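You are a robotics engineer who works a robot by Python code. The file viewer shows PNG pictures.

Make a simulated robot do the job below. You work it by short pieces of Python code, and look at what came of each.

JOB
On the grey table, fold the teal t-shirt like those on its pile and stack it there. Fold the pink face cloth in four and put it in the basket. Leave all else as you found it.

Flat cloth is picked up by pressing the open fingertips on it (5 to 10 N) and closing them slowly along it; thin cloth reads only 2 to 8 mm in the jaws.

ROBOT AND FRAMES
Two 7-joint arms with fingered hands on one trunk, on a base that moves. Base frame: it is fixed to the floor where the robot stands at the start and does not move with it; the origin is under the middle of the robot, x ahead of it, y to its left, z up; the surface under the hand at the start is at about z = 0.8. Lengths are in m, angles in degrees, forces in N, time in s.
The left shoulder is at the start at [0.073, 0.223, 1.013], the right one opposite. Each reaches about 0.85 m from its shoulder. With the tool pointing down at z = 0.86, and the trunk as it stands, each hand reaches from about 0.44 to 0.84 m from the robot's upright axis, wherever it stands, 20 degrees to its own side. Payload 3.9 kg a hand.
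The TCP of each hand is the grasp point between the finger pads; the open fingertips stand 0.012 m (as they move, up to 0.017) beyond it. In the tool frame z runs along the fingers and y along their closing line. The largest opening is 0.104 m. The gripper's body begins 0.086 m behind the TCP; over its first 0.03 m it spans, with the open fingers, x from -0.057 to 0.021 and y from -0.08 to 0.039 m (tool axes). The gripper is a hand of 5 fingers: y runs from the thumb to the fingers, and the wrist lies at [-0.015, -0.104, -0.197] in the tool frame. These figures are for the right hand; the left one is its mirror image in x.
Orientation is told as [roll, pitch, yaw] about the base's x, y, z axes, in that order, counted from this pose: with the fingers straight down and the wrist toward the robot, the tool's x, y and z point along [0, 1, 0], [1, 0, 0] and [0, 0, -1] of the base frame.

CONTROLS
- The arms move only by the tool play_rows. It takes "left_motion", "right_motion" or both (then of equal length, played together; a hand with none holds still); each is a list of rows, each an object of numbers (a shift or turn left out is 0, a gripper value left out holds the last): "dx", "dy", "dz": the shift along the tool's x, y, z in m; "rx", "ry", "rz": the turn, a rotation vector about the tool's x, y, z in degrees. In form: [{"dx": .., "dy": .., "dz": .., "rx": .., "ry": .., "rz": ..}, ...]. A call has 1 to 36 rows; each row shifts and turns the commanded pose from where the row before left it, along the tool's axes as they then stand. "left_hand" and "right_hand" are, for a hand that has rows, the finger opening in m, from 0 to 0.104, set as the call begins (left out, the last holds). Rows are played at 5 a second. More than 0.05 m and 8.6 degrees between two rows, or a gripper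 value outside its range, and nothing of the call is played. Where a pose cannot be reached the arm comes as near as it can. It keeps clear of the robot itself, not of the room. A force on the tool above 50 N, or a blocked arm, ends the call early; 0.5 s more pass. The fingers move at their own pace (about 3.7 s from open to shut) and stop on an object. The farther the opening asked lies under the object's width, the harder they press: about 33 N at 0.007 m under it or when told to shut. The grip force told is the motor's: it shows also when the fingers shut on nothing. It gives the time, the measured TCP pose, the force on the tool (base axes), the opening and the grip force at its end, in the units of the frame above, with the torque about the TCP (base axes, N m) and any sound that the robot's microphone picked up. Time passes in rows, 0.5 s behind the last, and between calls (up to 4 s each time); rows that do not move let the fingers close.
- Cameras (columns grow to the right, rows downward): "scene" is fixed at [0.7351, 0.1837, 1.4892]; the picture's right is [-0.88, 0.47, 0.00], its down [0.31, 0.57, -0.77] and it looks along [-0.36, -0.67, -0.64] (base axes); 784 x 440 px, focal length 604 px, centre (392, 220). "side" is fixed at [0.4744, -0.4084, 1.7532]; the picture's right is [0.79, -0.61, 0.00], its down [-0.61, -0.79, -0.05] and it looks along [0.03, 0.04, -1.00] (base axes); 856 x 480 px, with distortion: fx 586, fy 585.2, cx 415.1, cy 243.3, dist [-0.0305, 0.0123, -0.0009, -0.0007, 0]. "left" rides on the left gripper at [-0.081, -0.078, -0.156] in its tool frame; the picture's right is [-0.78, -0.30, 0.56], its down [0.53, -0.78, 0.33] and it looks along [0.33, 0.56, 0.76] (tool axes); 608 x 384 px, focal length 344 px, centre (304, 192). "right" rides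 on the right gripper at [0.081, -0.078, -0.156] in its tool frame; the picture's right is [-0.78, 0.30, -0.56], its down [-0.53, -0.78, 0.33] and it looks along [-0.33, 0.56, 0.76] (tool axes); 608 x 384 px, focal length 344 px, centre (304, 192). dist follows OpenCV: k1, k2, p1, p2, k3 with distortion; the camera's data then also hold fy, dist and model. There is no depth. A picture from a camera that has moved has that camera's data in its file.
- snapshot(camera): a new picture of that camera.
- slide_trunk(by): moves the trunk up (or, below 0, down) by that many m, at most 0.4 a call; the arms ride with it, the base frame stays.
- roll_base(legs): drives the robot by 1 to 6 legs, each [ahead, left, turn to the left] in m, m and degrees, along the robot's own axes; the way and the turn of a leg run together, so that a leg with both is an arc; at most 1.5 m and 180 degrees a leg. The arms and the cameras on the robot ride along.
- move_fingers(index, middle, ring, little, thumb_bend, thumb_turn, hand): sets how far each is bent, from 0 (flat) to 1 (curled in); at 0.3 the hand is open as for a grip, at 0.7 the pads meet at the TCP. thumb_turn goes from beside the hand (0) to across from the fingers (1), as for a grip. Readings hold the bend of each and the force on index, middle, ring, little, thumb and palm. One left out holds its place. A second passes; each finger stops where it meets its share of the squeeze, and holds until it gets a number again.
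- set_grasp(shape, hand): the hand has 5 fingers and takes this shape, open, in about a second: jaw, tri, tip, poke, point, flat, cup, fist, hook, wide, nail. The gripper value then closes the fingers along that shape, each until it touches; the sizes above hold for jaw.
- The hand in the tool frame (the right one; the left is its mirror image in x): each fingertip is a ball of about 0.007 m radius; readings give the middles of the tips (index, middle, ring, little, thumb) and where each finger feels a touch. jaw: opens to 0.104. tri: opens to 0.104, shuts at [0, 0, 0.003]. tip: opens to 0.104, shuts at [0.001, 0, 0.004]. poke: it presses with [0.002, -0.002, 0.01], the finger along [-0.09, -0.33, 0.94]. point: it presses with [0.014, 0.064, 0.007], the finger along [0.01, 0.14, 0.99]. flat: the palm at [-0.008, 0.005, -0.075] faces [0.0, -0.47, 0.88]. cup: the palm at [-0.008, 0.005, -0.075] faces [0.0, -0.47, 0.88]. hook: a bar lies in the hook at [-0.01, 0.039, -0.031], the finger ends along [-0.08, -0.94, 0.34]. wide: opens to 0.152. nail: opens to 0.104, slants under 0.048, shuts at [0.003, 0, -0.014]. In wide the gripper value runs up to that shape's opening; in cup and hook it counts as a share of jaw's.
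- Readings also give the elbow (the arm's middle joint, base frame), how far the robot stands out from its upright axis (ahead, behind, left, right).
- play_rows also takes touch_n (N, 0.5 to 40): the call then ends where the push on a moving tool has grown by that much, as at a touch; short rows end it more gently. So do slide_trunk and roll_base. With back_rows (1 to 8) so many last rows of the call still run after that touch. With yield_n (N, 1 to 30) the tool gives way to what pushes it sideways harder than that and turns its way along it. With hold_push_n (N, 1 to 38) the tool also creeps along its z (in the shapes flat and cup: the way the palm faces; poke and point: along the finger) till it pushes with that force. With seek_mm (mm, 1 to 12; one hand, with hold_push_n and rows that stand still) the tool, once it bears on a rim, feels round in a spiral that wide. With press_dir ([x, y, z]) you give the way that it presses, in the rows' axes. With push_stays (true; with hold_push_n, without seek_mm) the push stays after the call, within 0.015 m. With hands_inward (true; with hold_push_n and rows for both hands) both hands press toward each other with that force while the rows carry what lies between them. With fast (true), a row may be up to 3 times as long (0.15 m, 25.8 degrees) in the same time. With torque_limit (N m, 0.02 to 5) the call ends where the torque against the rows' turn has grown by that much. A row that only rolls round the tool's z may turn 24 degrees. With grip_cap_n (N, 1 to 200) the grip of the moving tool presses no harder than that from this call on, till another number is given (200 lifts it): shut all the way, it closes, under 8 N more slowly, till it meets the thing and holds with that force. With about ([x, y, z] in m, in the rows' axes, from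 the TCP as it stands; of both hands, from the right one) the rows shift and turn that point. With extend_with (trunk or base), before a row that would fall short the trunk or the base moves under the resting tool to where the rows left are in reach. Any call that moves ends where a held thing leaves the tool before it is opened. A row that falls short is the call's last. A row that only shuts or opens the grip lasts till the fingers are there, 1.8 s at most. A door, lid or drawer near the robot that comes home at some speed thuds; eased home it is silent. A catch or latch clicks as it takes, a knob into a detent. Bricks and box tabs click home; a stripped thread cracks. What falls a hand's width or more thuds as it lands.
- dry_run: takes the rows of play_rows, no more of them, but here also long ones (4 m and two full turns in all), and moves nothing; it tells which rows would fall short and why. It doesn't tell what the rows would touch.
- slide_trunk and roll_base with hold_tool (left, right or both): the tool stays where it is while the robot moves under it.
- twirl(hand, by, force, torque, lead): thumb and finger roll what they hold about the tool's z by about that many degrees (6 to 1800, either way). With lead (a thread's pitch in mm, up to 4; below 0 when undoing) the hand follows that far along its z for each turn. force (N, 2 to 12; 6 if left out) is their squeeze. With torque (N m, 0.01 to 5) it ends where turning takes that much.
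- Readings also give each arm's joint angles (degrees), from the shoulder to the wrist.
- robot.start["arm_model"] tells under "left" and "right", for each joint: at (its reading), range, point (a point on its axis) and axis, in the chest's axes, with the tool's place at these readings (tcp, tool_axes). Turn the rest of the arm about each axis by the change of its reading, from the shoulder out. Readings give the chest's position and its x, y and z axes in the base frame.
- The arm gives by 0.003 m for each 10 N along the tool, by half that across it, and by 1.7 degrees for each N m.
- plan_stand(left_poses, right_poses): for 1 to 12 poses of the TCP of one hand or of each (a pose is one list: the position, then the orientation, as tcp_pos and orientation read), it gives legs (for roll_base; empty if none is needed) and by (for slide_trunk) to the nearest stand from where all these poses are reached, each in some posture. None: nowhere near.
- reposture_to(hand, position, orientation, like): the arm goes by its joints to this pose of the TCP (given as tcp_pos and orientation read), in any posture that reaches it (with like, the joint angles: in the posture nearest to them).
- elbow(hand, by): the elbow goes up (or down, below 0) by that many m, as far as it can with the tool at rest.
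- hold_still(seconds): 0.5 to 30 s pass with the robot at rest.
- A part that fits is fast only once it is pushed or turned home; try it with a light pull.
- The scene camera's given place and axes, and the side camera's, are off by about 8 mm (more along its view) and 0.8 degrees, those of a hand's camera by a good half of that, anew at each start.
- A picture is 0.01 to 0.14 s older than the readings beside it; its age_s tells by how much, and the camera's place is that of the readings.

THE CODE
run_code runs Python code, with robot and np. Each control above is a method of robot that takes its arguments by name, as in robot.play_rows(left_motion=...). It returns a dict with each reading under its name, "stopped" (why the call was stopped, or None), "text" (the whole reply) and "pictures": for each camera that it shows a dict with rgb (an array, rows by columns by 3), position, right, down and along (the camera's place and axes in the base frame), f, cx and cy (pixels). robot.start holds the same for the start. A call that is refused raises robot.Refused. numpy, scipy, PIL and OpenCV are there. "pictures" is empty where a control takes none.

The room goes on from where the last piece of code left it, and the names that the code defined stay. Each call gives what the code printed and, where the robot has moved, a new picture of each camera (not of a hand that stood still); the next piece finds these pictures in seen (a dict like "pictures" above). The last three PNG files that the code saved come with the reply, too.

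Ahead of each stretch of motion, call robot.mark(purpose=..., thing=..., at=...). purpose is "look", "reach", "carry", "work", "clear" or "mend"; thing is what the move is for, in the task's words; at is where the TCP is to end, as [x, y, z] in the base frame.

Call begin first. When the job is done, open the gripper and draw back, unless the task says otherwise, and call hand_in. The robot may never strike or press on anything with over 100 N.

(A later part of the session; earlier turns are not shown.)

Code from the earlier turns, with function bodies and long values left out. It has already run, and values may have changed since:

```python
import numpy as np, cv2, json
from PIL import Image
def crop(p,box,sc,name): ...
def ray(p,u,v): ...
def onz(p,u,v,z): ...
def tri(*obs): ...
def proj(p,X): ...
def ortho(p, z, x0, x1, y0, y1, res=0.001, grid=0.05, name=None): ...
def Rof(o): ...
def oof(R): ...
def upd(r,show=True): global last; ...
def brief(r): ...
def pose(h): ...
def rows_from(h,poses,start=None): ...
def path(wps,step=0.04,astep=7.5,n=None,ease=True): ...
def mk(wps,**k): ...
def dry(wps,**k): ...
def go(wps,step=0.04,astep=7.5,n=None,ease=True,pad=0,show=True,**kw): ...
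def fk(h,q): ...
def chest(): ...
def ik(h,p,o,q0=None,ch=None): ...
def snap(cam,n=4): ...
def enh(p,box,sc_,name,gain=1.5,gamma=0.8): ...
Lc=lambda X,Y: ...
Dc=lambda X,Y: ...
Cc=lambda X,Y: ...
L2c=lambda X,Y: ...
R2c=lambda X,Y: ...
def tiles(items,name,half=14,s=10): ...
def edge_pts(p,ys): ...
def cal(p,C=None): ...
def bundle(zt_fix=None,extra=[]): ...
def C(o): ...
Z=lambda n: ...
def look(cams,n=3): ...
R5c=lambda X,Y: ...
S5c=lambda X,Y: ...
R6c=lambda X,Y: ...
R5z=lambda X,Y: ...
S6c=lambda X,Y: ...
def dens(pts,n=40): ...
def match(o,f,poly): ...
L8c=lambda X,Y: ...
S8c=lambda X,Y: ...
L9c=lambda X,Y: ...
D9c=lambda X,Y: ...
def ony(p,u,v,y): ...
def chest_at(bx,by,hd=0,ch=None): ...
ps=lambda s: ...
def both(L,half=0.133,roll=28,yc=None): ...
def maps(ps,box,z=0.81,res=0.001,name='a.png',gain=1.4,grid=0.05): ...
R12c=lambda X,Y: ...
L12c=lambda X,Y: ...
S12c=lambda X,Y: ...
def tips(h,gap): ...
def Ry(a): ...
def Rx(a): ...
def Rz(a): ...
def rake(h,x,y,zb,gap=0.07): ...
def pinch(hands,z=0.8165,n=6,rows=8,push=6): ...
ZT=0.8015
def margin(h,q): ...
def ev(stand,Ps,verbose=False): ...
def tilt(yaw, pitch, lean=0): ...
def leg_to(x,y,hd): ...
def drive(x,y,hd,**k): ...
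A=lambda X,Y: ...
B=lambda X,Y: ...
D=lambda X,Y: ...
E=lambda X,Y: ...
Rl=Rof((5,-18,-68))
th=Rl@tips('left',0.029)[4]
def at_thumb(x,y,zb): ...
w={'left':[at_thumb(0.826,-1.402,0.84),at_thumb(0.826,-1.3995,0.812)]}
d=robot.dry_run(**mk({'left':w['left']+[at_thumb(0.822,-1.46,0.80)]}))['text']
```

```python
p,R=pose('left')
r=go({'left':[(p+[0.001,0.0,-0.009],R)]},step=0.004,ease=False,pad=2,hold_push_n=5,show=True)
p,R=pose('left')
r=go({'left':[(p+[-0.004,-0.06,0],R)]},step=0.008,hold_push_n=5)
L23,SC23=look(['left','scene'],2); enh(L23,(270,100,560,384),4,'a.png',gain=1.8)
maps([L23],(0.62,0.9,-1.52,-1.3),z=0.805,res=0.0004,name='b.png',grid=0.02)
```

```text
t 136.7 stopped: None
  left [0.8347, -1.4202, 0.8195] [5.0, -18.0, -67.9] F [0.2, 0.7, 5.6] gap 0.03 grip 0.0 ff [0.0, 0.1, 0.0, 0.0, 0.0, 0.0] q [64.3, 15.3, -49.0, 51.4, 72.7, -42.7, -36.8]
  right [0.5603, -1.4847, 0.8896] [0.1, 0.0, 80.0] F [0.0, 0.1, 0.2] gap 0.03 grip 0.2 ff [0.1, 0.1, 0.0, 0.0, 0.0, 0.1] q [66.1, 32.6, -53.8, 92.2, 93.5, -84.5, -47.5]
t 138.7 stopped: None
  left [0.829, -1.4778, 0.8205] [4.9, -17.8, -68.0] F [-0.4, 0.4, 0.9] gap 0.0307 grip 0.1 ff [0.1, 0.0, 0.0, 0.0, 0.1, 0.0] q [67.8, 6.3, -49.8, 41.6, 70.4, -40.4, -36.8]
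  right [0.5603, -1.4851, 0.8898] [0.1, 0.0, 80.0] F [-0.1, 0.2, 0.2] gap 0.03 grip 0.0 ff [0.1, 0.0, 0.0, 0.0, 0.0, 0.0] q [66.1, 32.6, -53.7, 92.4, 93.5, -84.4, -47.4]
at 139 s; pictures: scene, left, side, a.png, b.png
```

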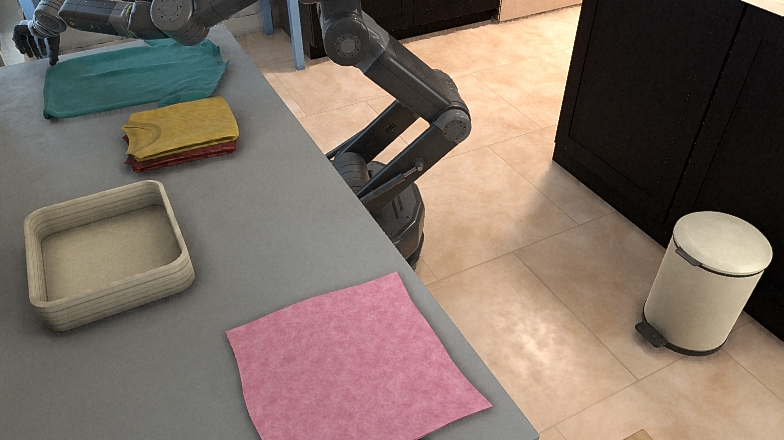

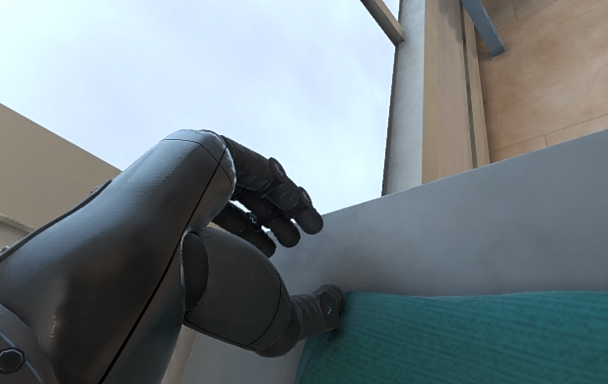

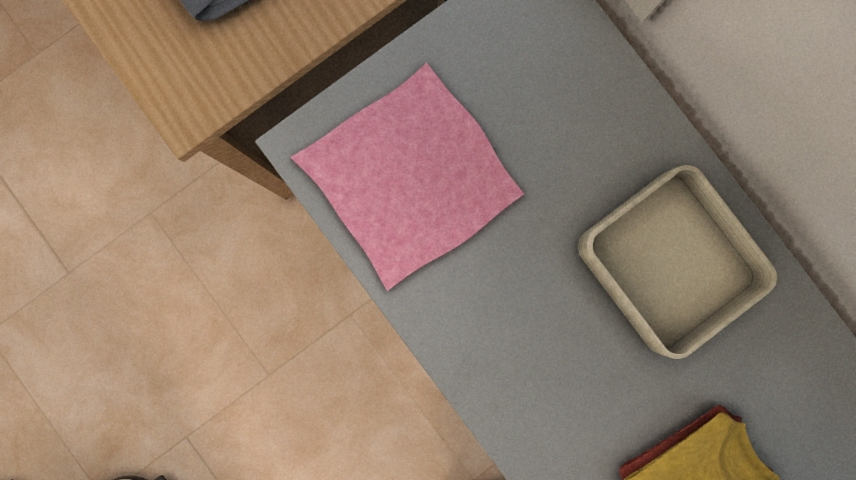

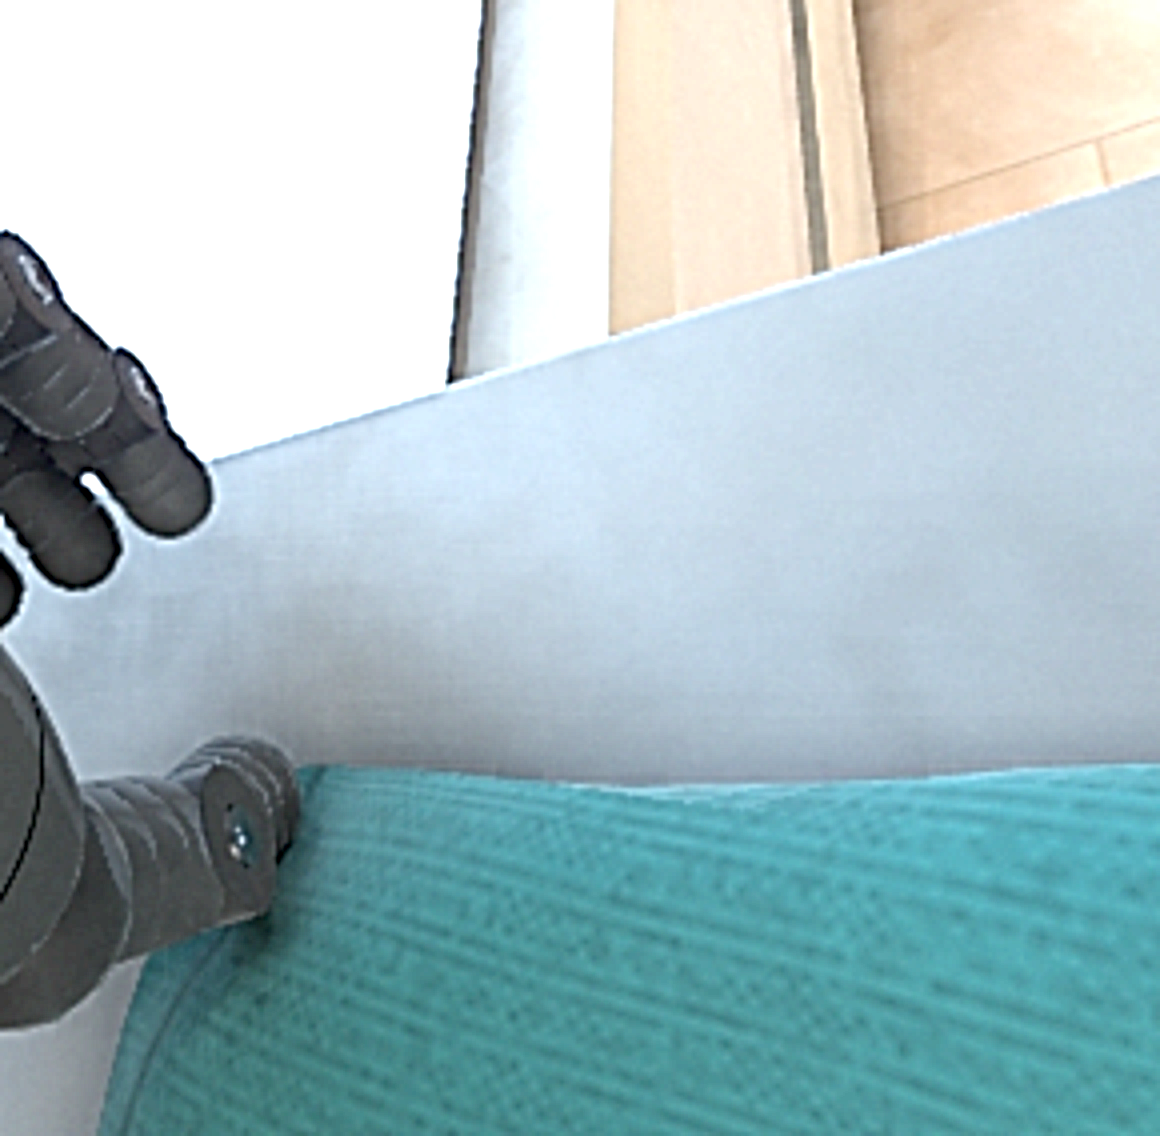

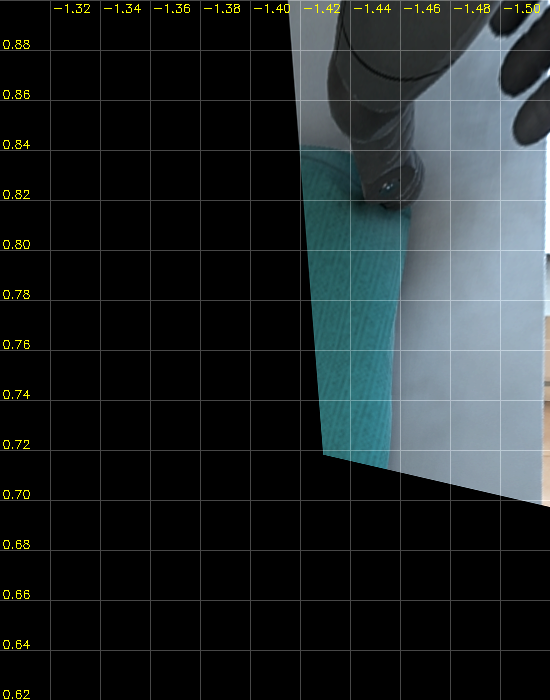

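```python
robot.mark(purpose="reach",thing="teal t-shirt, right sleeve and hem corner",at=[0.805,-1.445,0.813])
p,R=pose('left')
r=go({'left':[(p+[-0.004,0.003,0.03],R),((0.79,-1.435,0.89),(10,0,-75))]},step=0.02)
L24,R24,SC24=look(['left','right','scene'],3)
enh(L24,(270,100,608,384),4,'a.png',gain=1.8)
maps([L24,R24],(0.4,0.9,-1.55,-1.1),z=0.805,res=0.00065,name='b.png')
enh(SC24,(30,10,270,125),6,'c.png',gain=1.4)
```

```text
t 140.3 stopped: None
  left [0.7901, -1.4345, 0.8898] [10.0, -0.2, -75.2] F [0.0, -0.3, 0.1] gap 0.0308 grip 0.0 ff [0.0, 0.1, 0.0, 0.0, 0.1, 0.0] q [76.0, 12.5, -56.7, 58.2, 63.2, -65.0, -23.8]
  right [0.5605, -1.4852, 0.8896] [0.1, 0.0, 80.0] F [0.0, -0.1, 0.2] gap 0.03 grip 0.1 ff [0.1, 0.1, 0.1, 0.1, 0.1, 0.0] q [66.1, 32.6, -53.7, 92.4, 93.5, -84.4, -47.4]
at 140 s; pictures: scene, left, side, a.png, b.png, c.png
```

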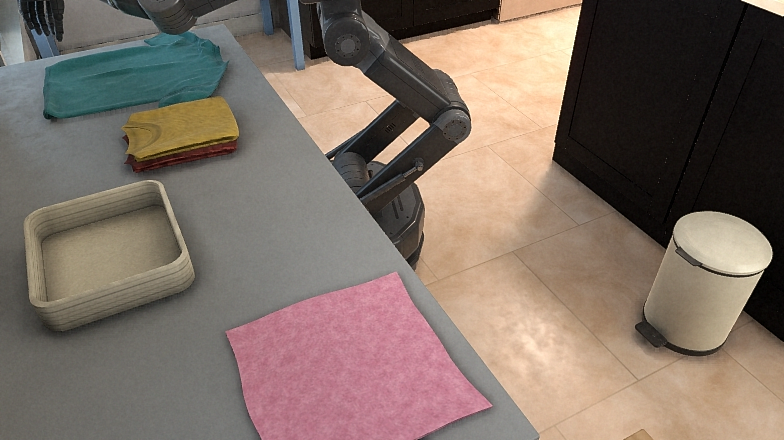

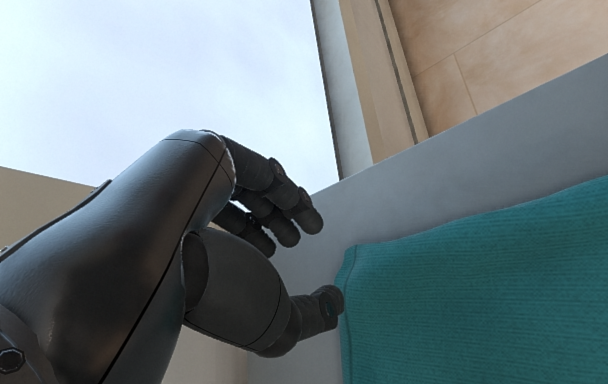

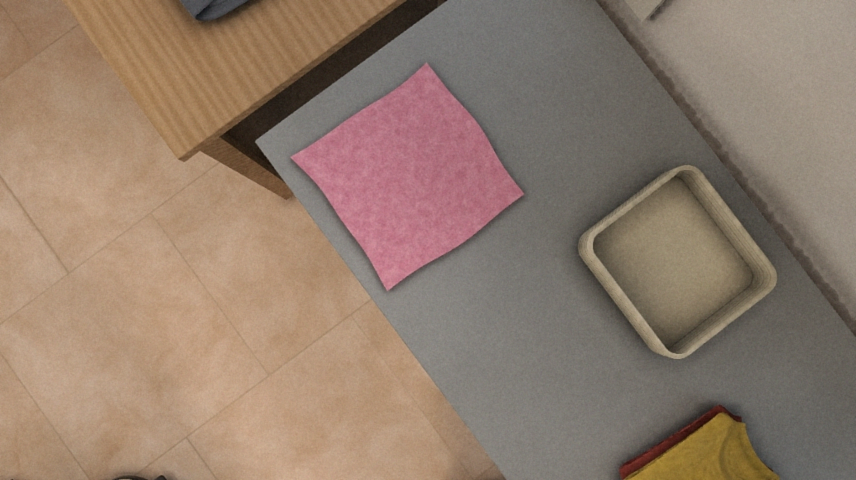

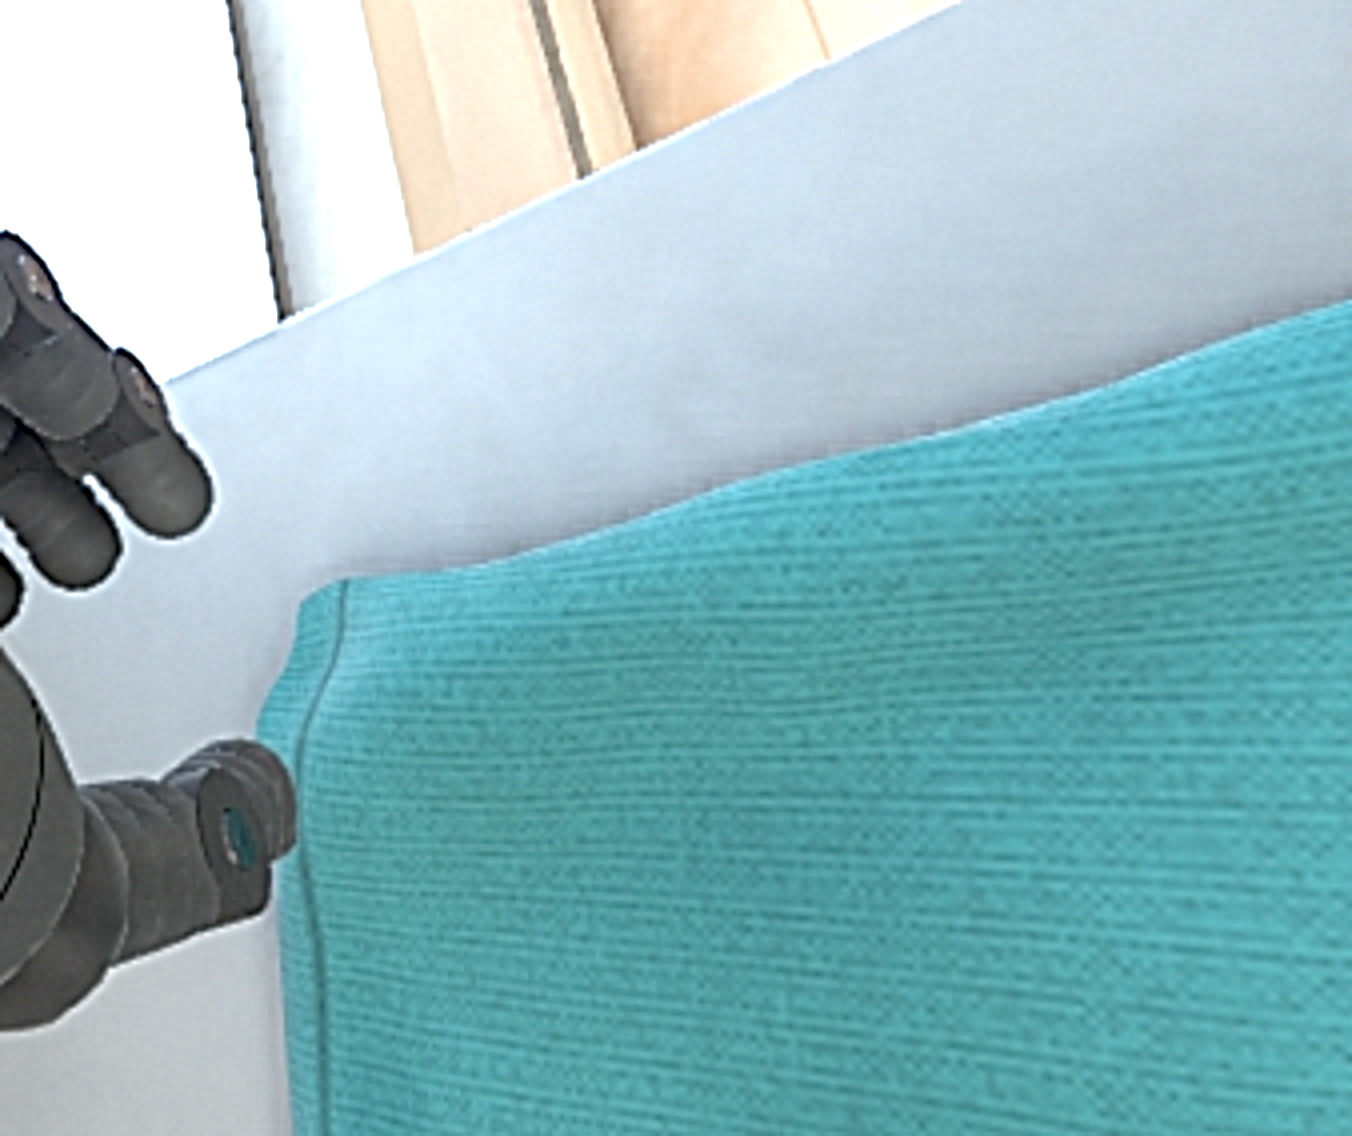

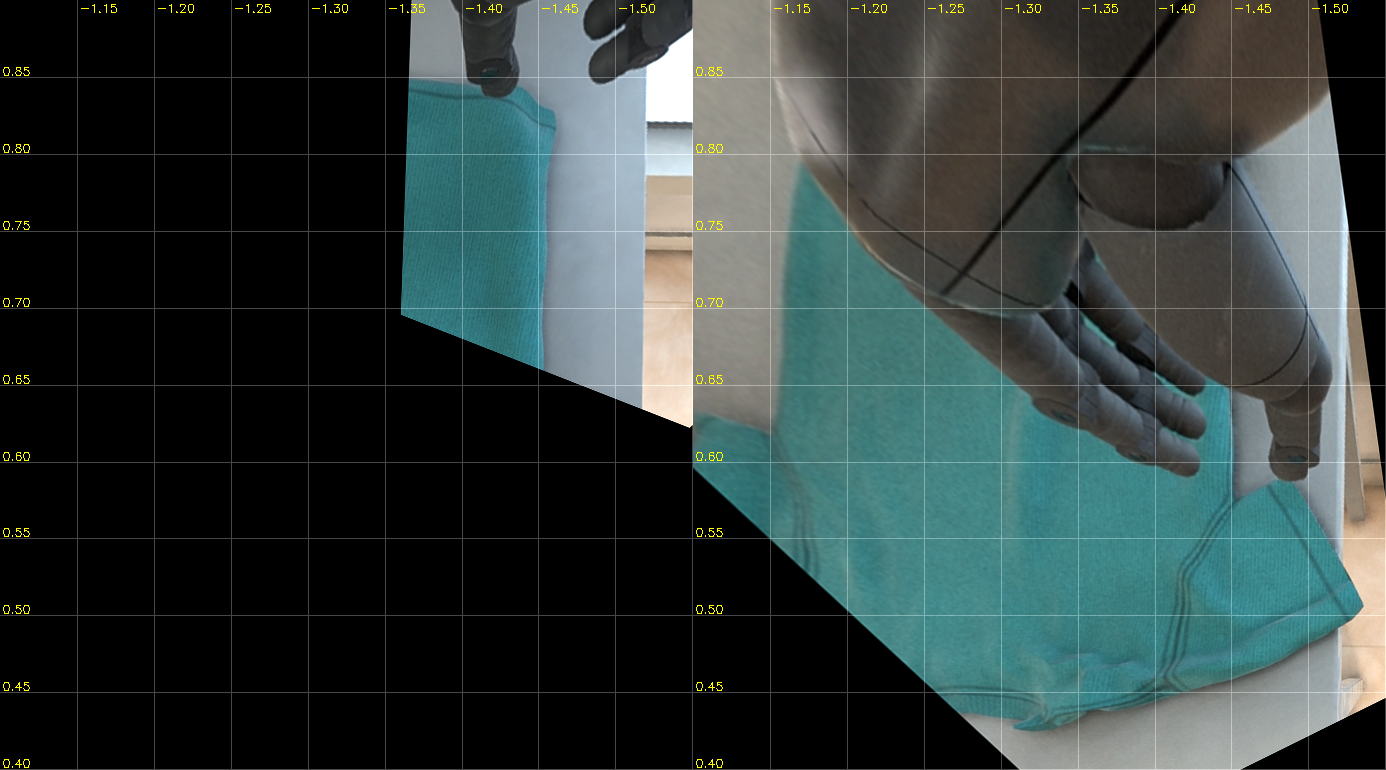

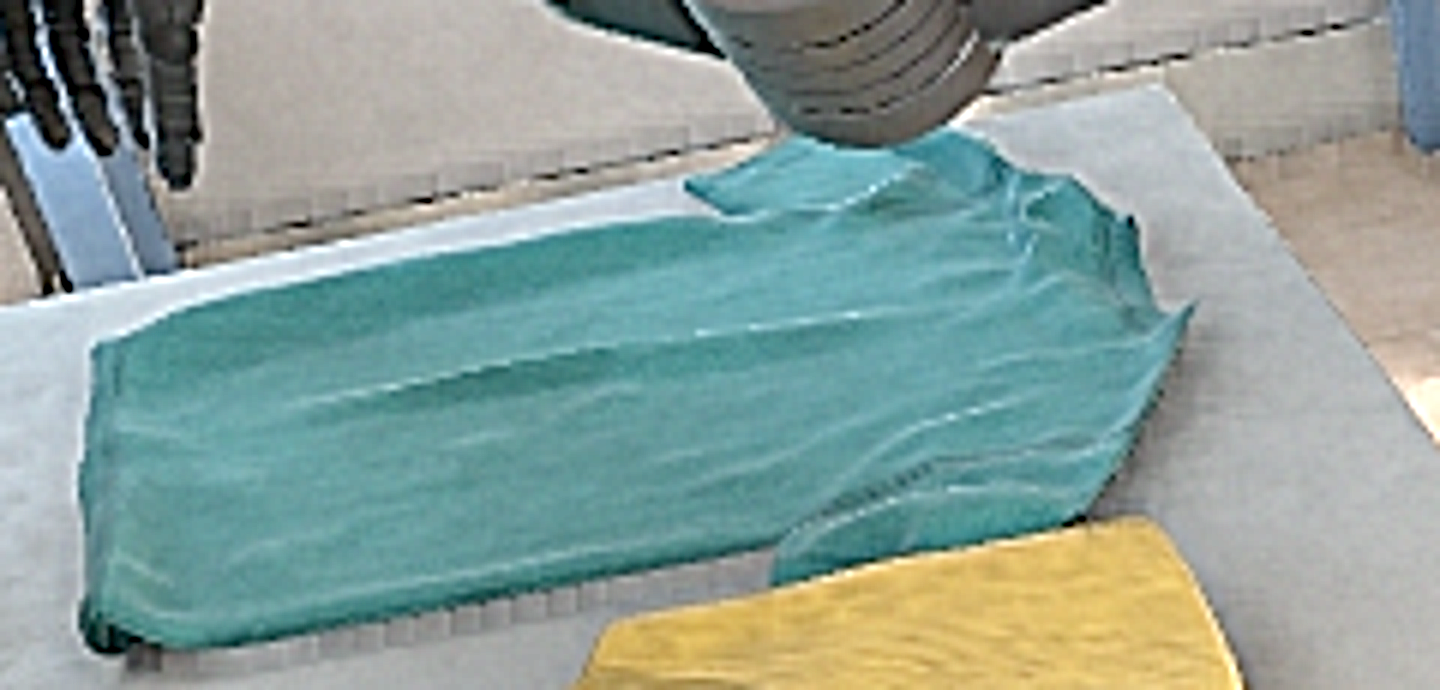

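```python
def contact_z(h,R,gap,extra=0.0): return ZT+0.007-(tips(h,gap)@R.T)[:,2].min()+extra
def scoop(shift,push=6,rows=6,pad=2):
    m={}
    for h,v in shift.items():
        p,R=pose(h); m[h+'_motion']=rows_from(h,[(p+np.array(v)*(i+1)/rows,R) for i in range(rows)])+Z(pad)
    r=upd(robot.play_rows(**m,**{h+'_hand':0.0 for h in shift},hold_push_n=push))
    for h in shift: print(h,r[h+'_fingertips'])
    return r
def zoom(ps,name='a.png',gain=1.8):
    T=[np.asarray(Image.fromarray(p['rgb']).crop((220,150,420,350) if p['cam']=='left' else (188,150,388,350)).resize((700,700),Image.BICUBIC)) for p in ps]
    Image.fromarray(np.clip(np.hstack(T)*gain,0,255).astype(np.uint8)).save(name)
Rl=Rof((8,0,-78)); Rr=Rof((0,0,82))
PL=(0.803,-1.4535); PR=(0.562,-1.484)
w={'left':[((*PL,0.845),Rl),((*PL,contact_z('left',Rl,0.03,0.005)),Rl)],'right':[((*PR,0.845),Rr),((*PR,contact_z('right',Rr,0.03,0.005)),Rr)]}
d=robot.dry_run(**mk(w))['text']; print(d[:500])
if d.startswith('every'):
    r=go(w,step=0.016,show=False)
    r=upd(robot.play_rows(left_motion=Z(3),right_motion=Z(3),hold_push_n=6))
    L25,R25=look(['left','right'],1); zoom([L25,R25],'b.png')
    r=scoop({'left':-Rl[:,1]*[1,1,0]*0.013,'right':Rr[:,1]*0.013},rows=5,pad=3)
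    L25,R25=look(['left','right'],2); zoom([L25,R25])
```

```text
every row is in reach
left fingertips at the last pose, as now bent (base frame): [[0.803, -1.476, 0.813], [0.819, -1.473, 0.816], [0.835, -1.47, 0.822], [0.848, -1.469, 0.836], [0.799, -1.431, 0.815]]
right fingertips at the last pose, as now bent (base frame): [[0.559, -1.461, 0.814], [0.576, -1.464, 0.814], [0.592, -1.465, 0.817], [0.608, -1.465, 0.83], [0.559, -1.507, 0.815]]
t 143.0 stopped: None
  left [0.8035, -1.4536, 0.8146] [8.3, 0.0, -77.7] F [-0.9, 0.2, 5.1] gap 0.0298 grip 0.1 ff [0.0, 0.0, 0.1, 0.0, 0.1, 0.0] q [73.6, 3.8, -55.0, 37.9, 66.6, -56.9, -39.5]
  right [0.5618, -1.4836, 0.8131] [-0.1, 0.1, 81.9] F [-0.5, -0.5, 5.4] gap 0.0305 grip 0.0 ff [0.0, 0.0, 0.0, 0.0, 0.0, 0.0] q [59.3, 31.2, -56.1, 87.8, 89.6, -79.5, -56.1]
t 145.2 stopped: None
  left [0.8007, -1.4416, 0.813] [8.3, -0.1, -77.7] F [0.3, -0.7, 2.9] gap 0.0 grip 33.2 ff [0.1, 0.1, 0.0, 0.1, 0.0, 0.0] q [71.9, 6.8, -55.0, 43.1, 66.1, -57.8, -37.7]
  right [0.5642, -1.471, 0.8133] [-0.1, 0.0, 81.9] F [-1.1, -0.7, 6.3] gap 0.0 grip 33.3 ff [0.0, 0.0, 0.0, 0.0, 0.0, 0.0] q [59.5, 29.9, -56.5, 88.0, 88.7, -79.1, -54.7]
left [[-0.0069, -0.0036, 0.0024], [0.0121, 0.0042, 0.0043], [0.0281, -0.0003, 0.0009], [0.0433, 0.0016, -0.0122], [0.0034, 0.0025, 0.001]]
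right [[0.0055, 0.0052, 0.0052], [-0.0122, 0.0018, 0.0044], [-0.0271, -0.0005, -0.0003], [-0.0428, 0.002, -0.0136], [-0.0011, -0.0072, 0.0045]]
at 146 s; pictures: scene, right, left, side, b.png, a.png
```

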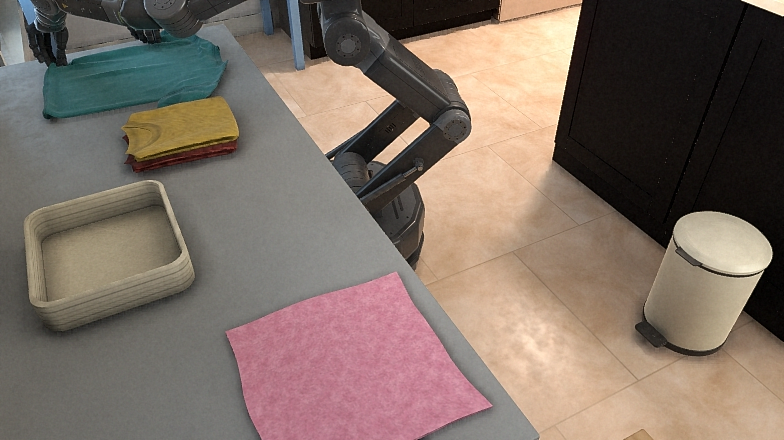

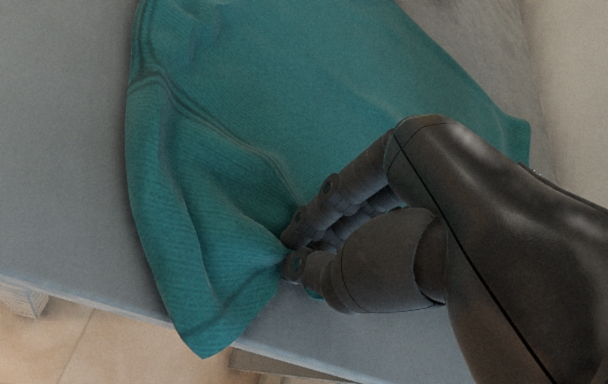

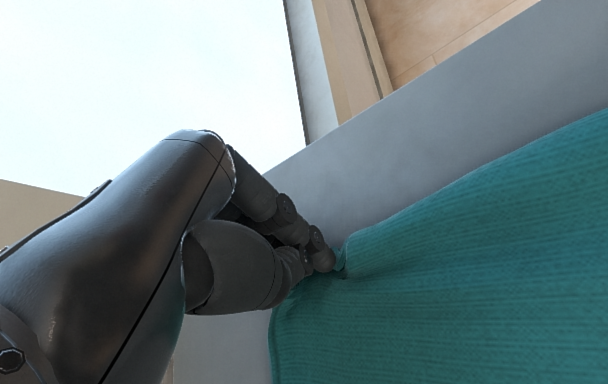

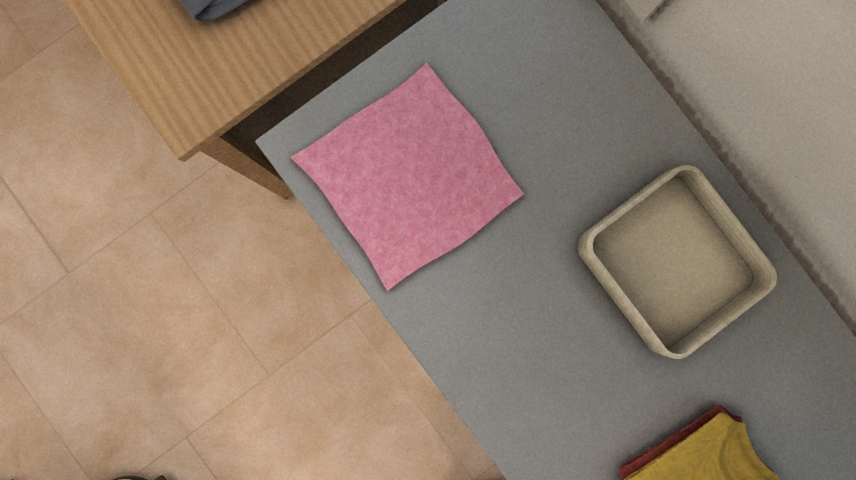

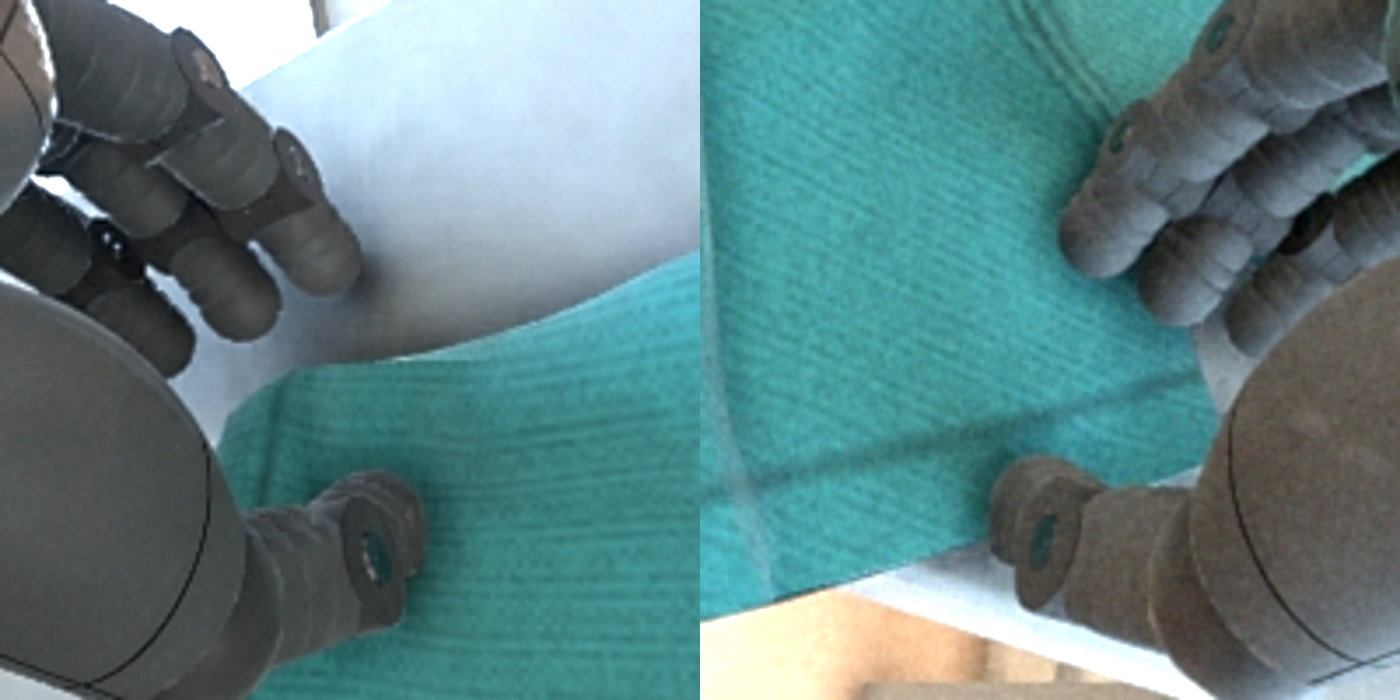

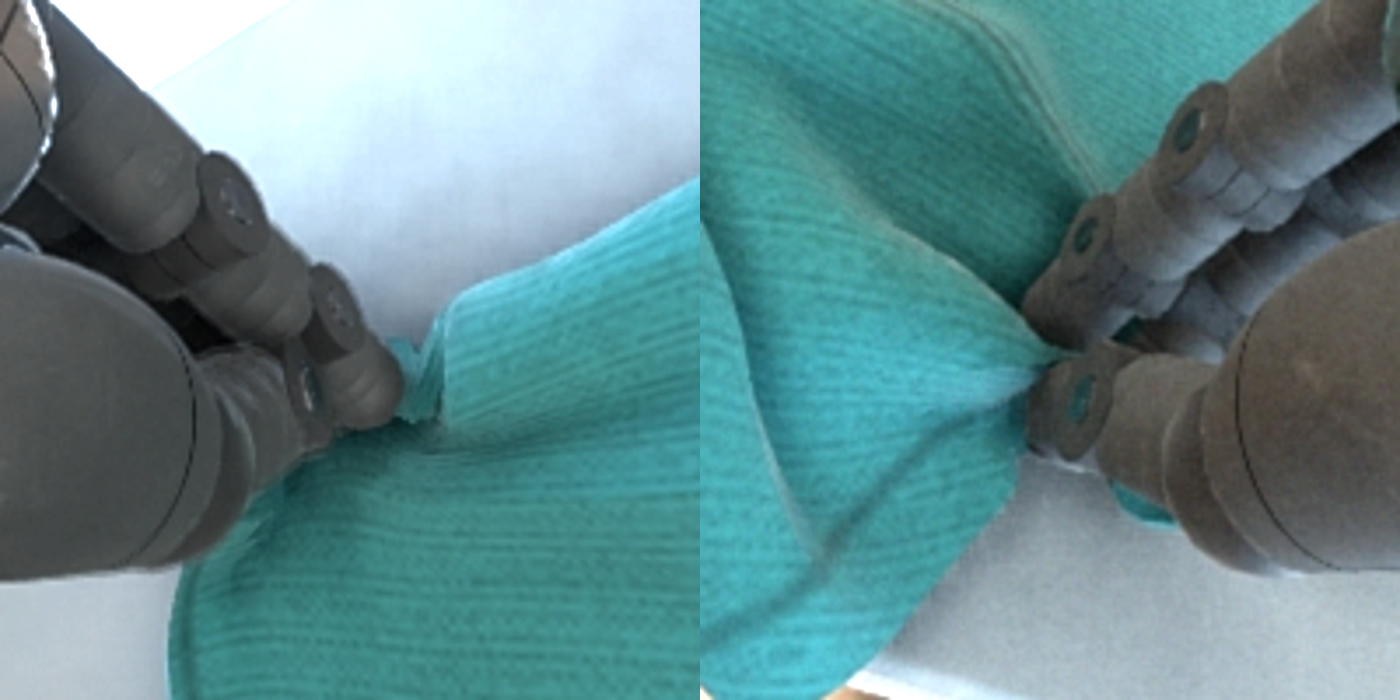

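```python
CC=np.array([0.598,-1.300]); U=np.array([np.cos(np.radians(-5.3)),np.sin(np.radians(-5.3))]); N=np.array([U[1],-U[0]])
def al(p): d=np.array(p[:2])-CC; return d@U,d@N
def P3(a,l,z): return np.r_[CC+a*U+l*N,z]
aL,lL=al(pose('left')[0]); aR,lR=al(pose('right')[0]); print(aL,lL,aR,lR)
robot.mark(purpose="work",thing="teal t-shirt, fold the right side in",at=P3(aL,0.06,0.825).tolist())
w={'left':[(P3(aL,lL-0.003,0.835),(8,-5,-78)),(P3(aL+0.002,lL-0.02,0.858),(6,-15,-78))],
   'right':[(P3(aR,lR-0.008,0.845),(0,2,82)),(P3(aR,lR-0.045,0.875),(0,6,80))]}
r=go(w,step=0.015)
L26,R26,SC26=look(['left','right','scene'],2); zoom([L26,R26])
enh(SC26,(30,10,270,125),6,'c.png',gain=1.4)
```

```text
0.21491307150444788 0.12227109918751874 -0.01786012434527678 0.17339104924525736
t 148.1 stopped: None
  left [0.806, -1.4199, 0.8563] [5.9, -14.9, -78.1] F [-0.3, -0.2, 0.3] gap 0.0 grip 3.3 ff [0.0, 0.1, 0.0, 0.0, 0.0, 0.1] q [65.8, 16.4, -46.1, 57.4, 74.1, -54.5, -41.2]
  right [0.5677, -1.4262, 0.8726] [-0.1, 5.8, 80.1] F [-0.1, 0.2, -0.1] gap 0.0 grip 32.9 ff [0.0, 0.0, 0.1, 0.0, 0.0, 0.0] q [67.3, 24.1, -58.6, 92.8, 84.6, -84.6, -38.9]
at 148 s; pictures: scene, right, left, side, a.png, c.png
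```

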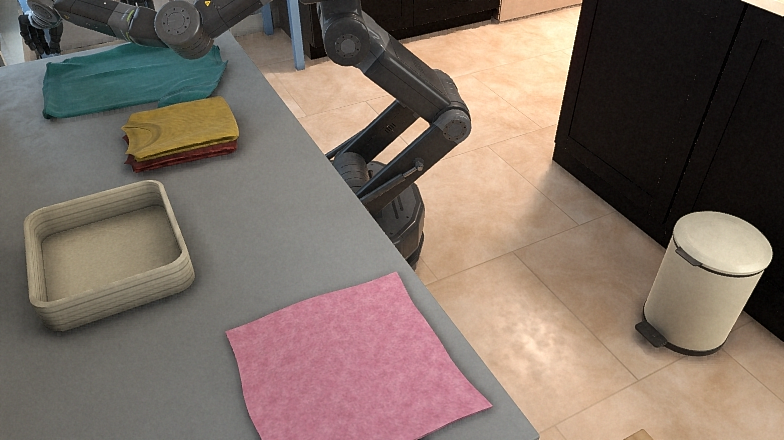

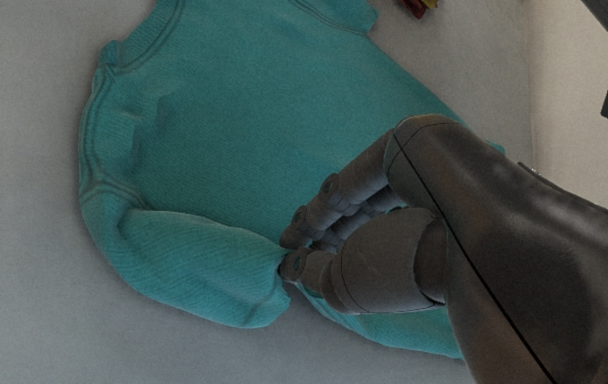

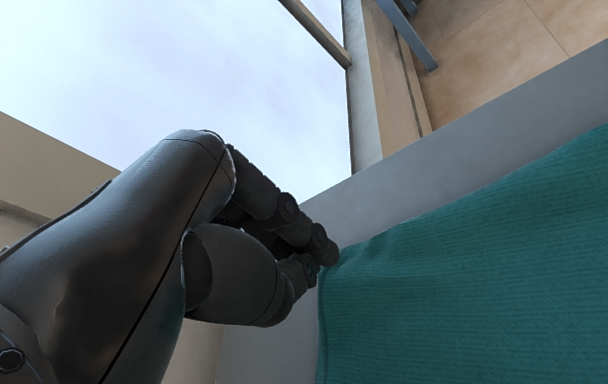

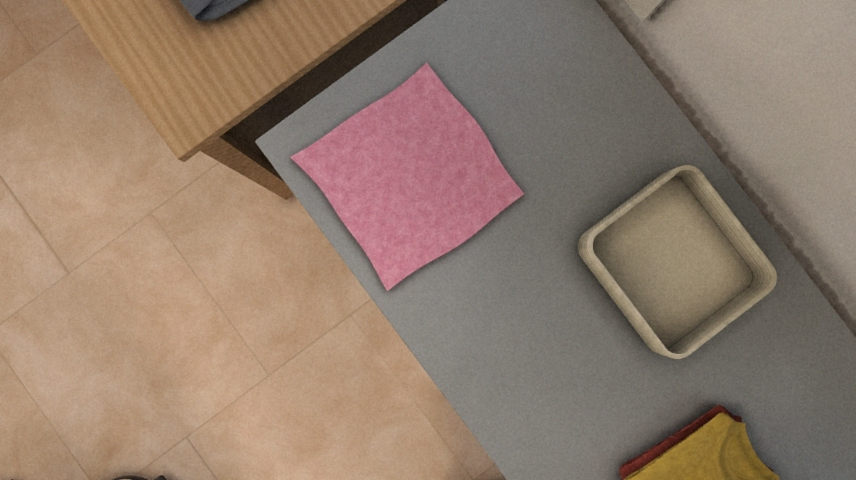

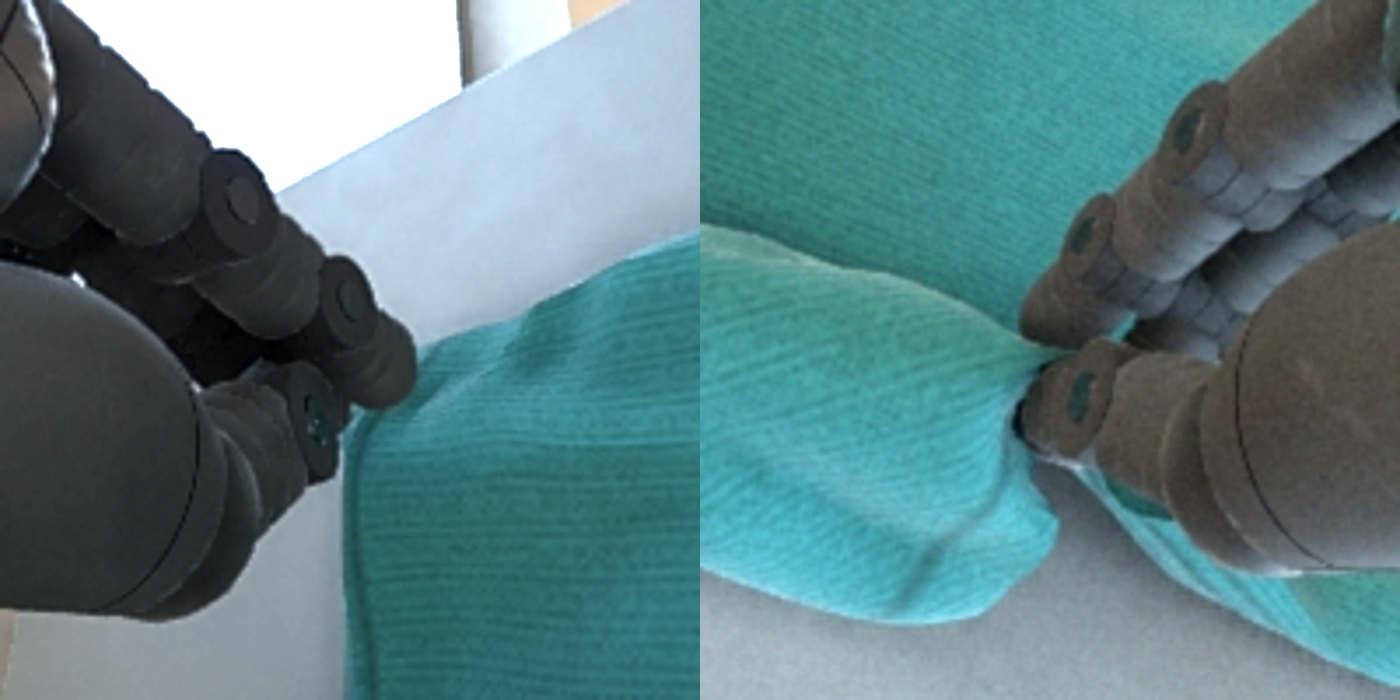

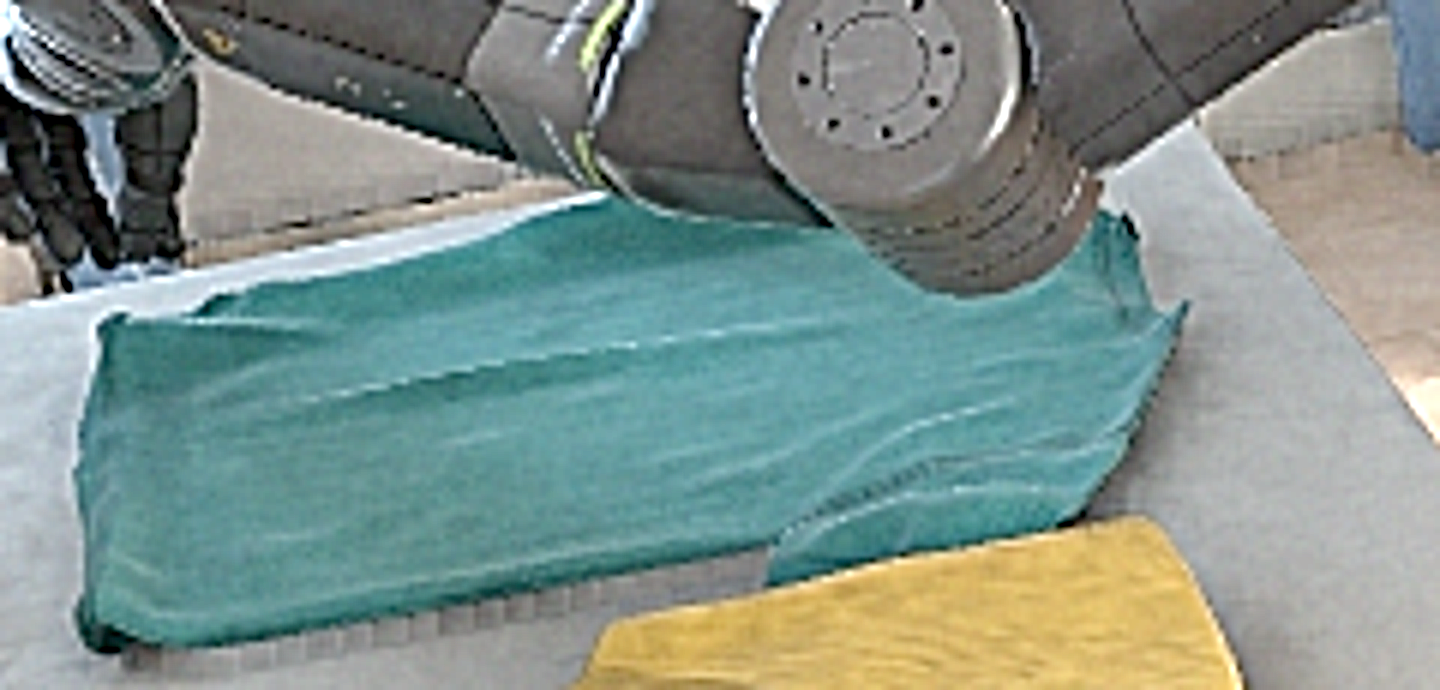

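```python
robot.mark(purpose="mend",thing="teal t-shirt, right hem corner slipped",at=[0.80,-1.435,0.813])
r=go({'left':[((0.795,-1.43,0.865),(0,0,-75))]},step=0.02,pad=4,left_hand=0.04); print(r['left_fingertips'])
L27,=look(['left'],3)
enh(L27,(270,130,520,384),4,'a.png',gain=1.8)
maps([L27],(0.64,0.88,-1.52,-1.32),z=0.807,res=0.0003,name='b.png',grid=0.02,gain=1.8)
```

```text
t 149.8 stopped: None
  left [0.7944, -1.4305, 0.8647] [-0.3, 0.0, -74.9] F [0.3, -0.5, 0.1] gap 0.0413 grip 0.1 ff [0.1, 0.1, 0.1, 0.0, 0.1, 0.0] q [76.0, 8.3, -51.4, 43.6, 70.7, -67.0, -33.0]
  right [0.5677, -1.4265, 0.8725] [-0.1, 5.8, 80.1] F [0.1, 0.3, 0.2] gap 0.0 grip 33.2 ff [0.1, 0.1, 0.0, 0.0, 0.0, 0.0] q [67.3, 24.1, -58.6, 92.8, 84.6, -84.6, -38.9]
[[-0.006, 0.0268, 0.0044], [0.0108, 0.0272, 0.0035], [0.0268, 0.028, -0.0004], [0.0431, 0.0296, -0.0115], [0.0009, -0.0285, 0.0034]]
at 150 s; pictures: scene, left, side, a.png, b.png
```

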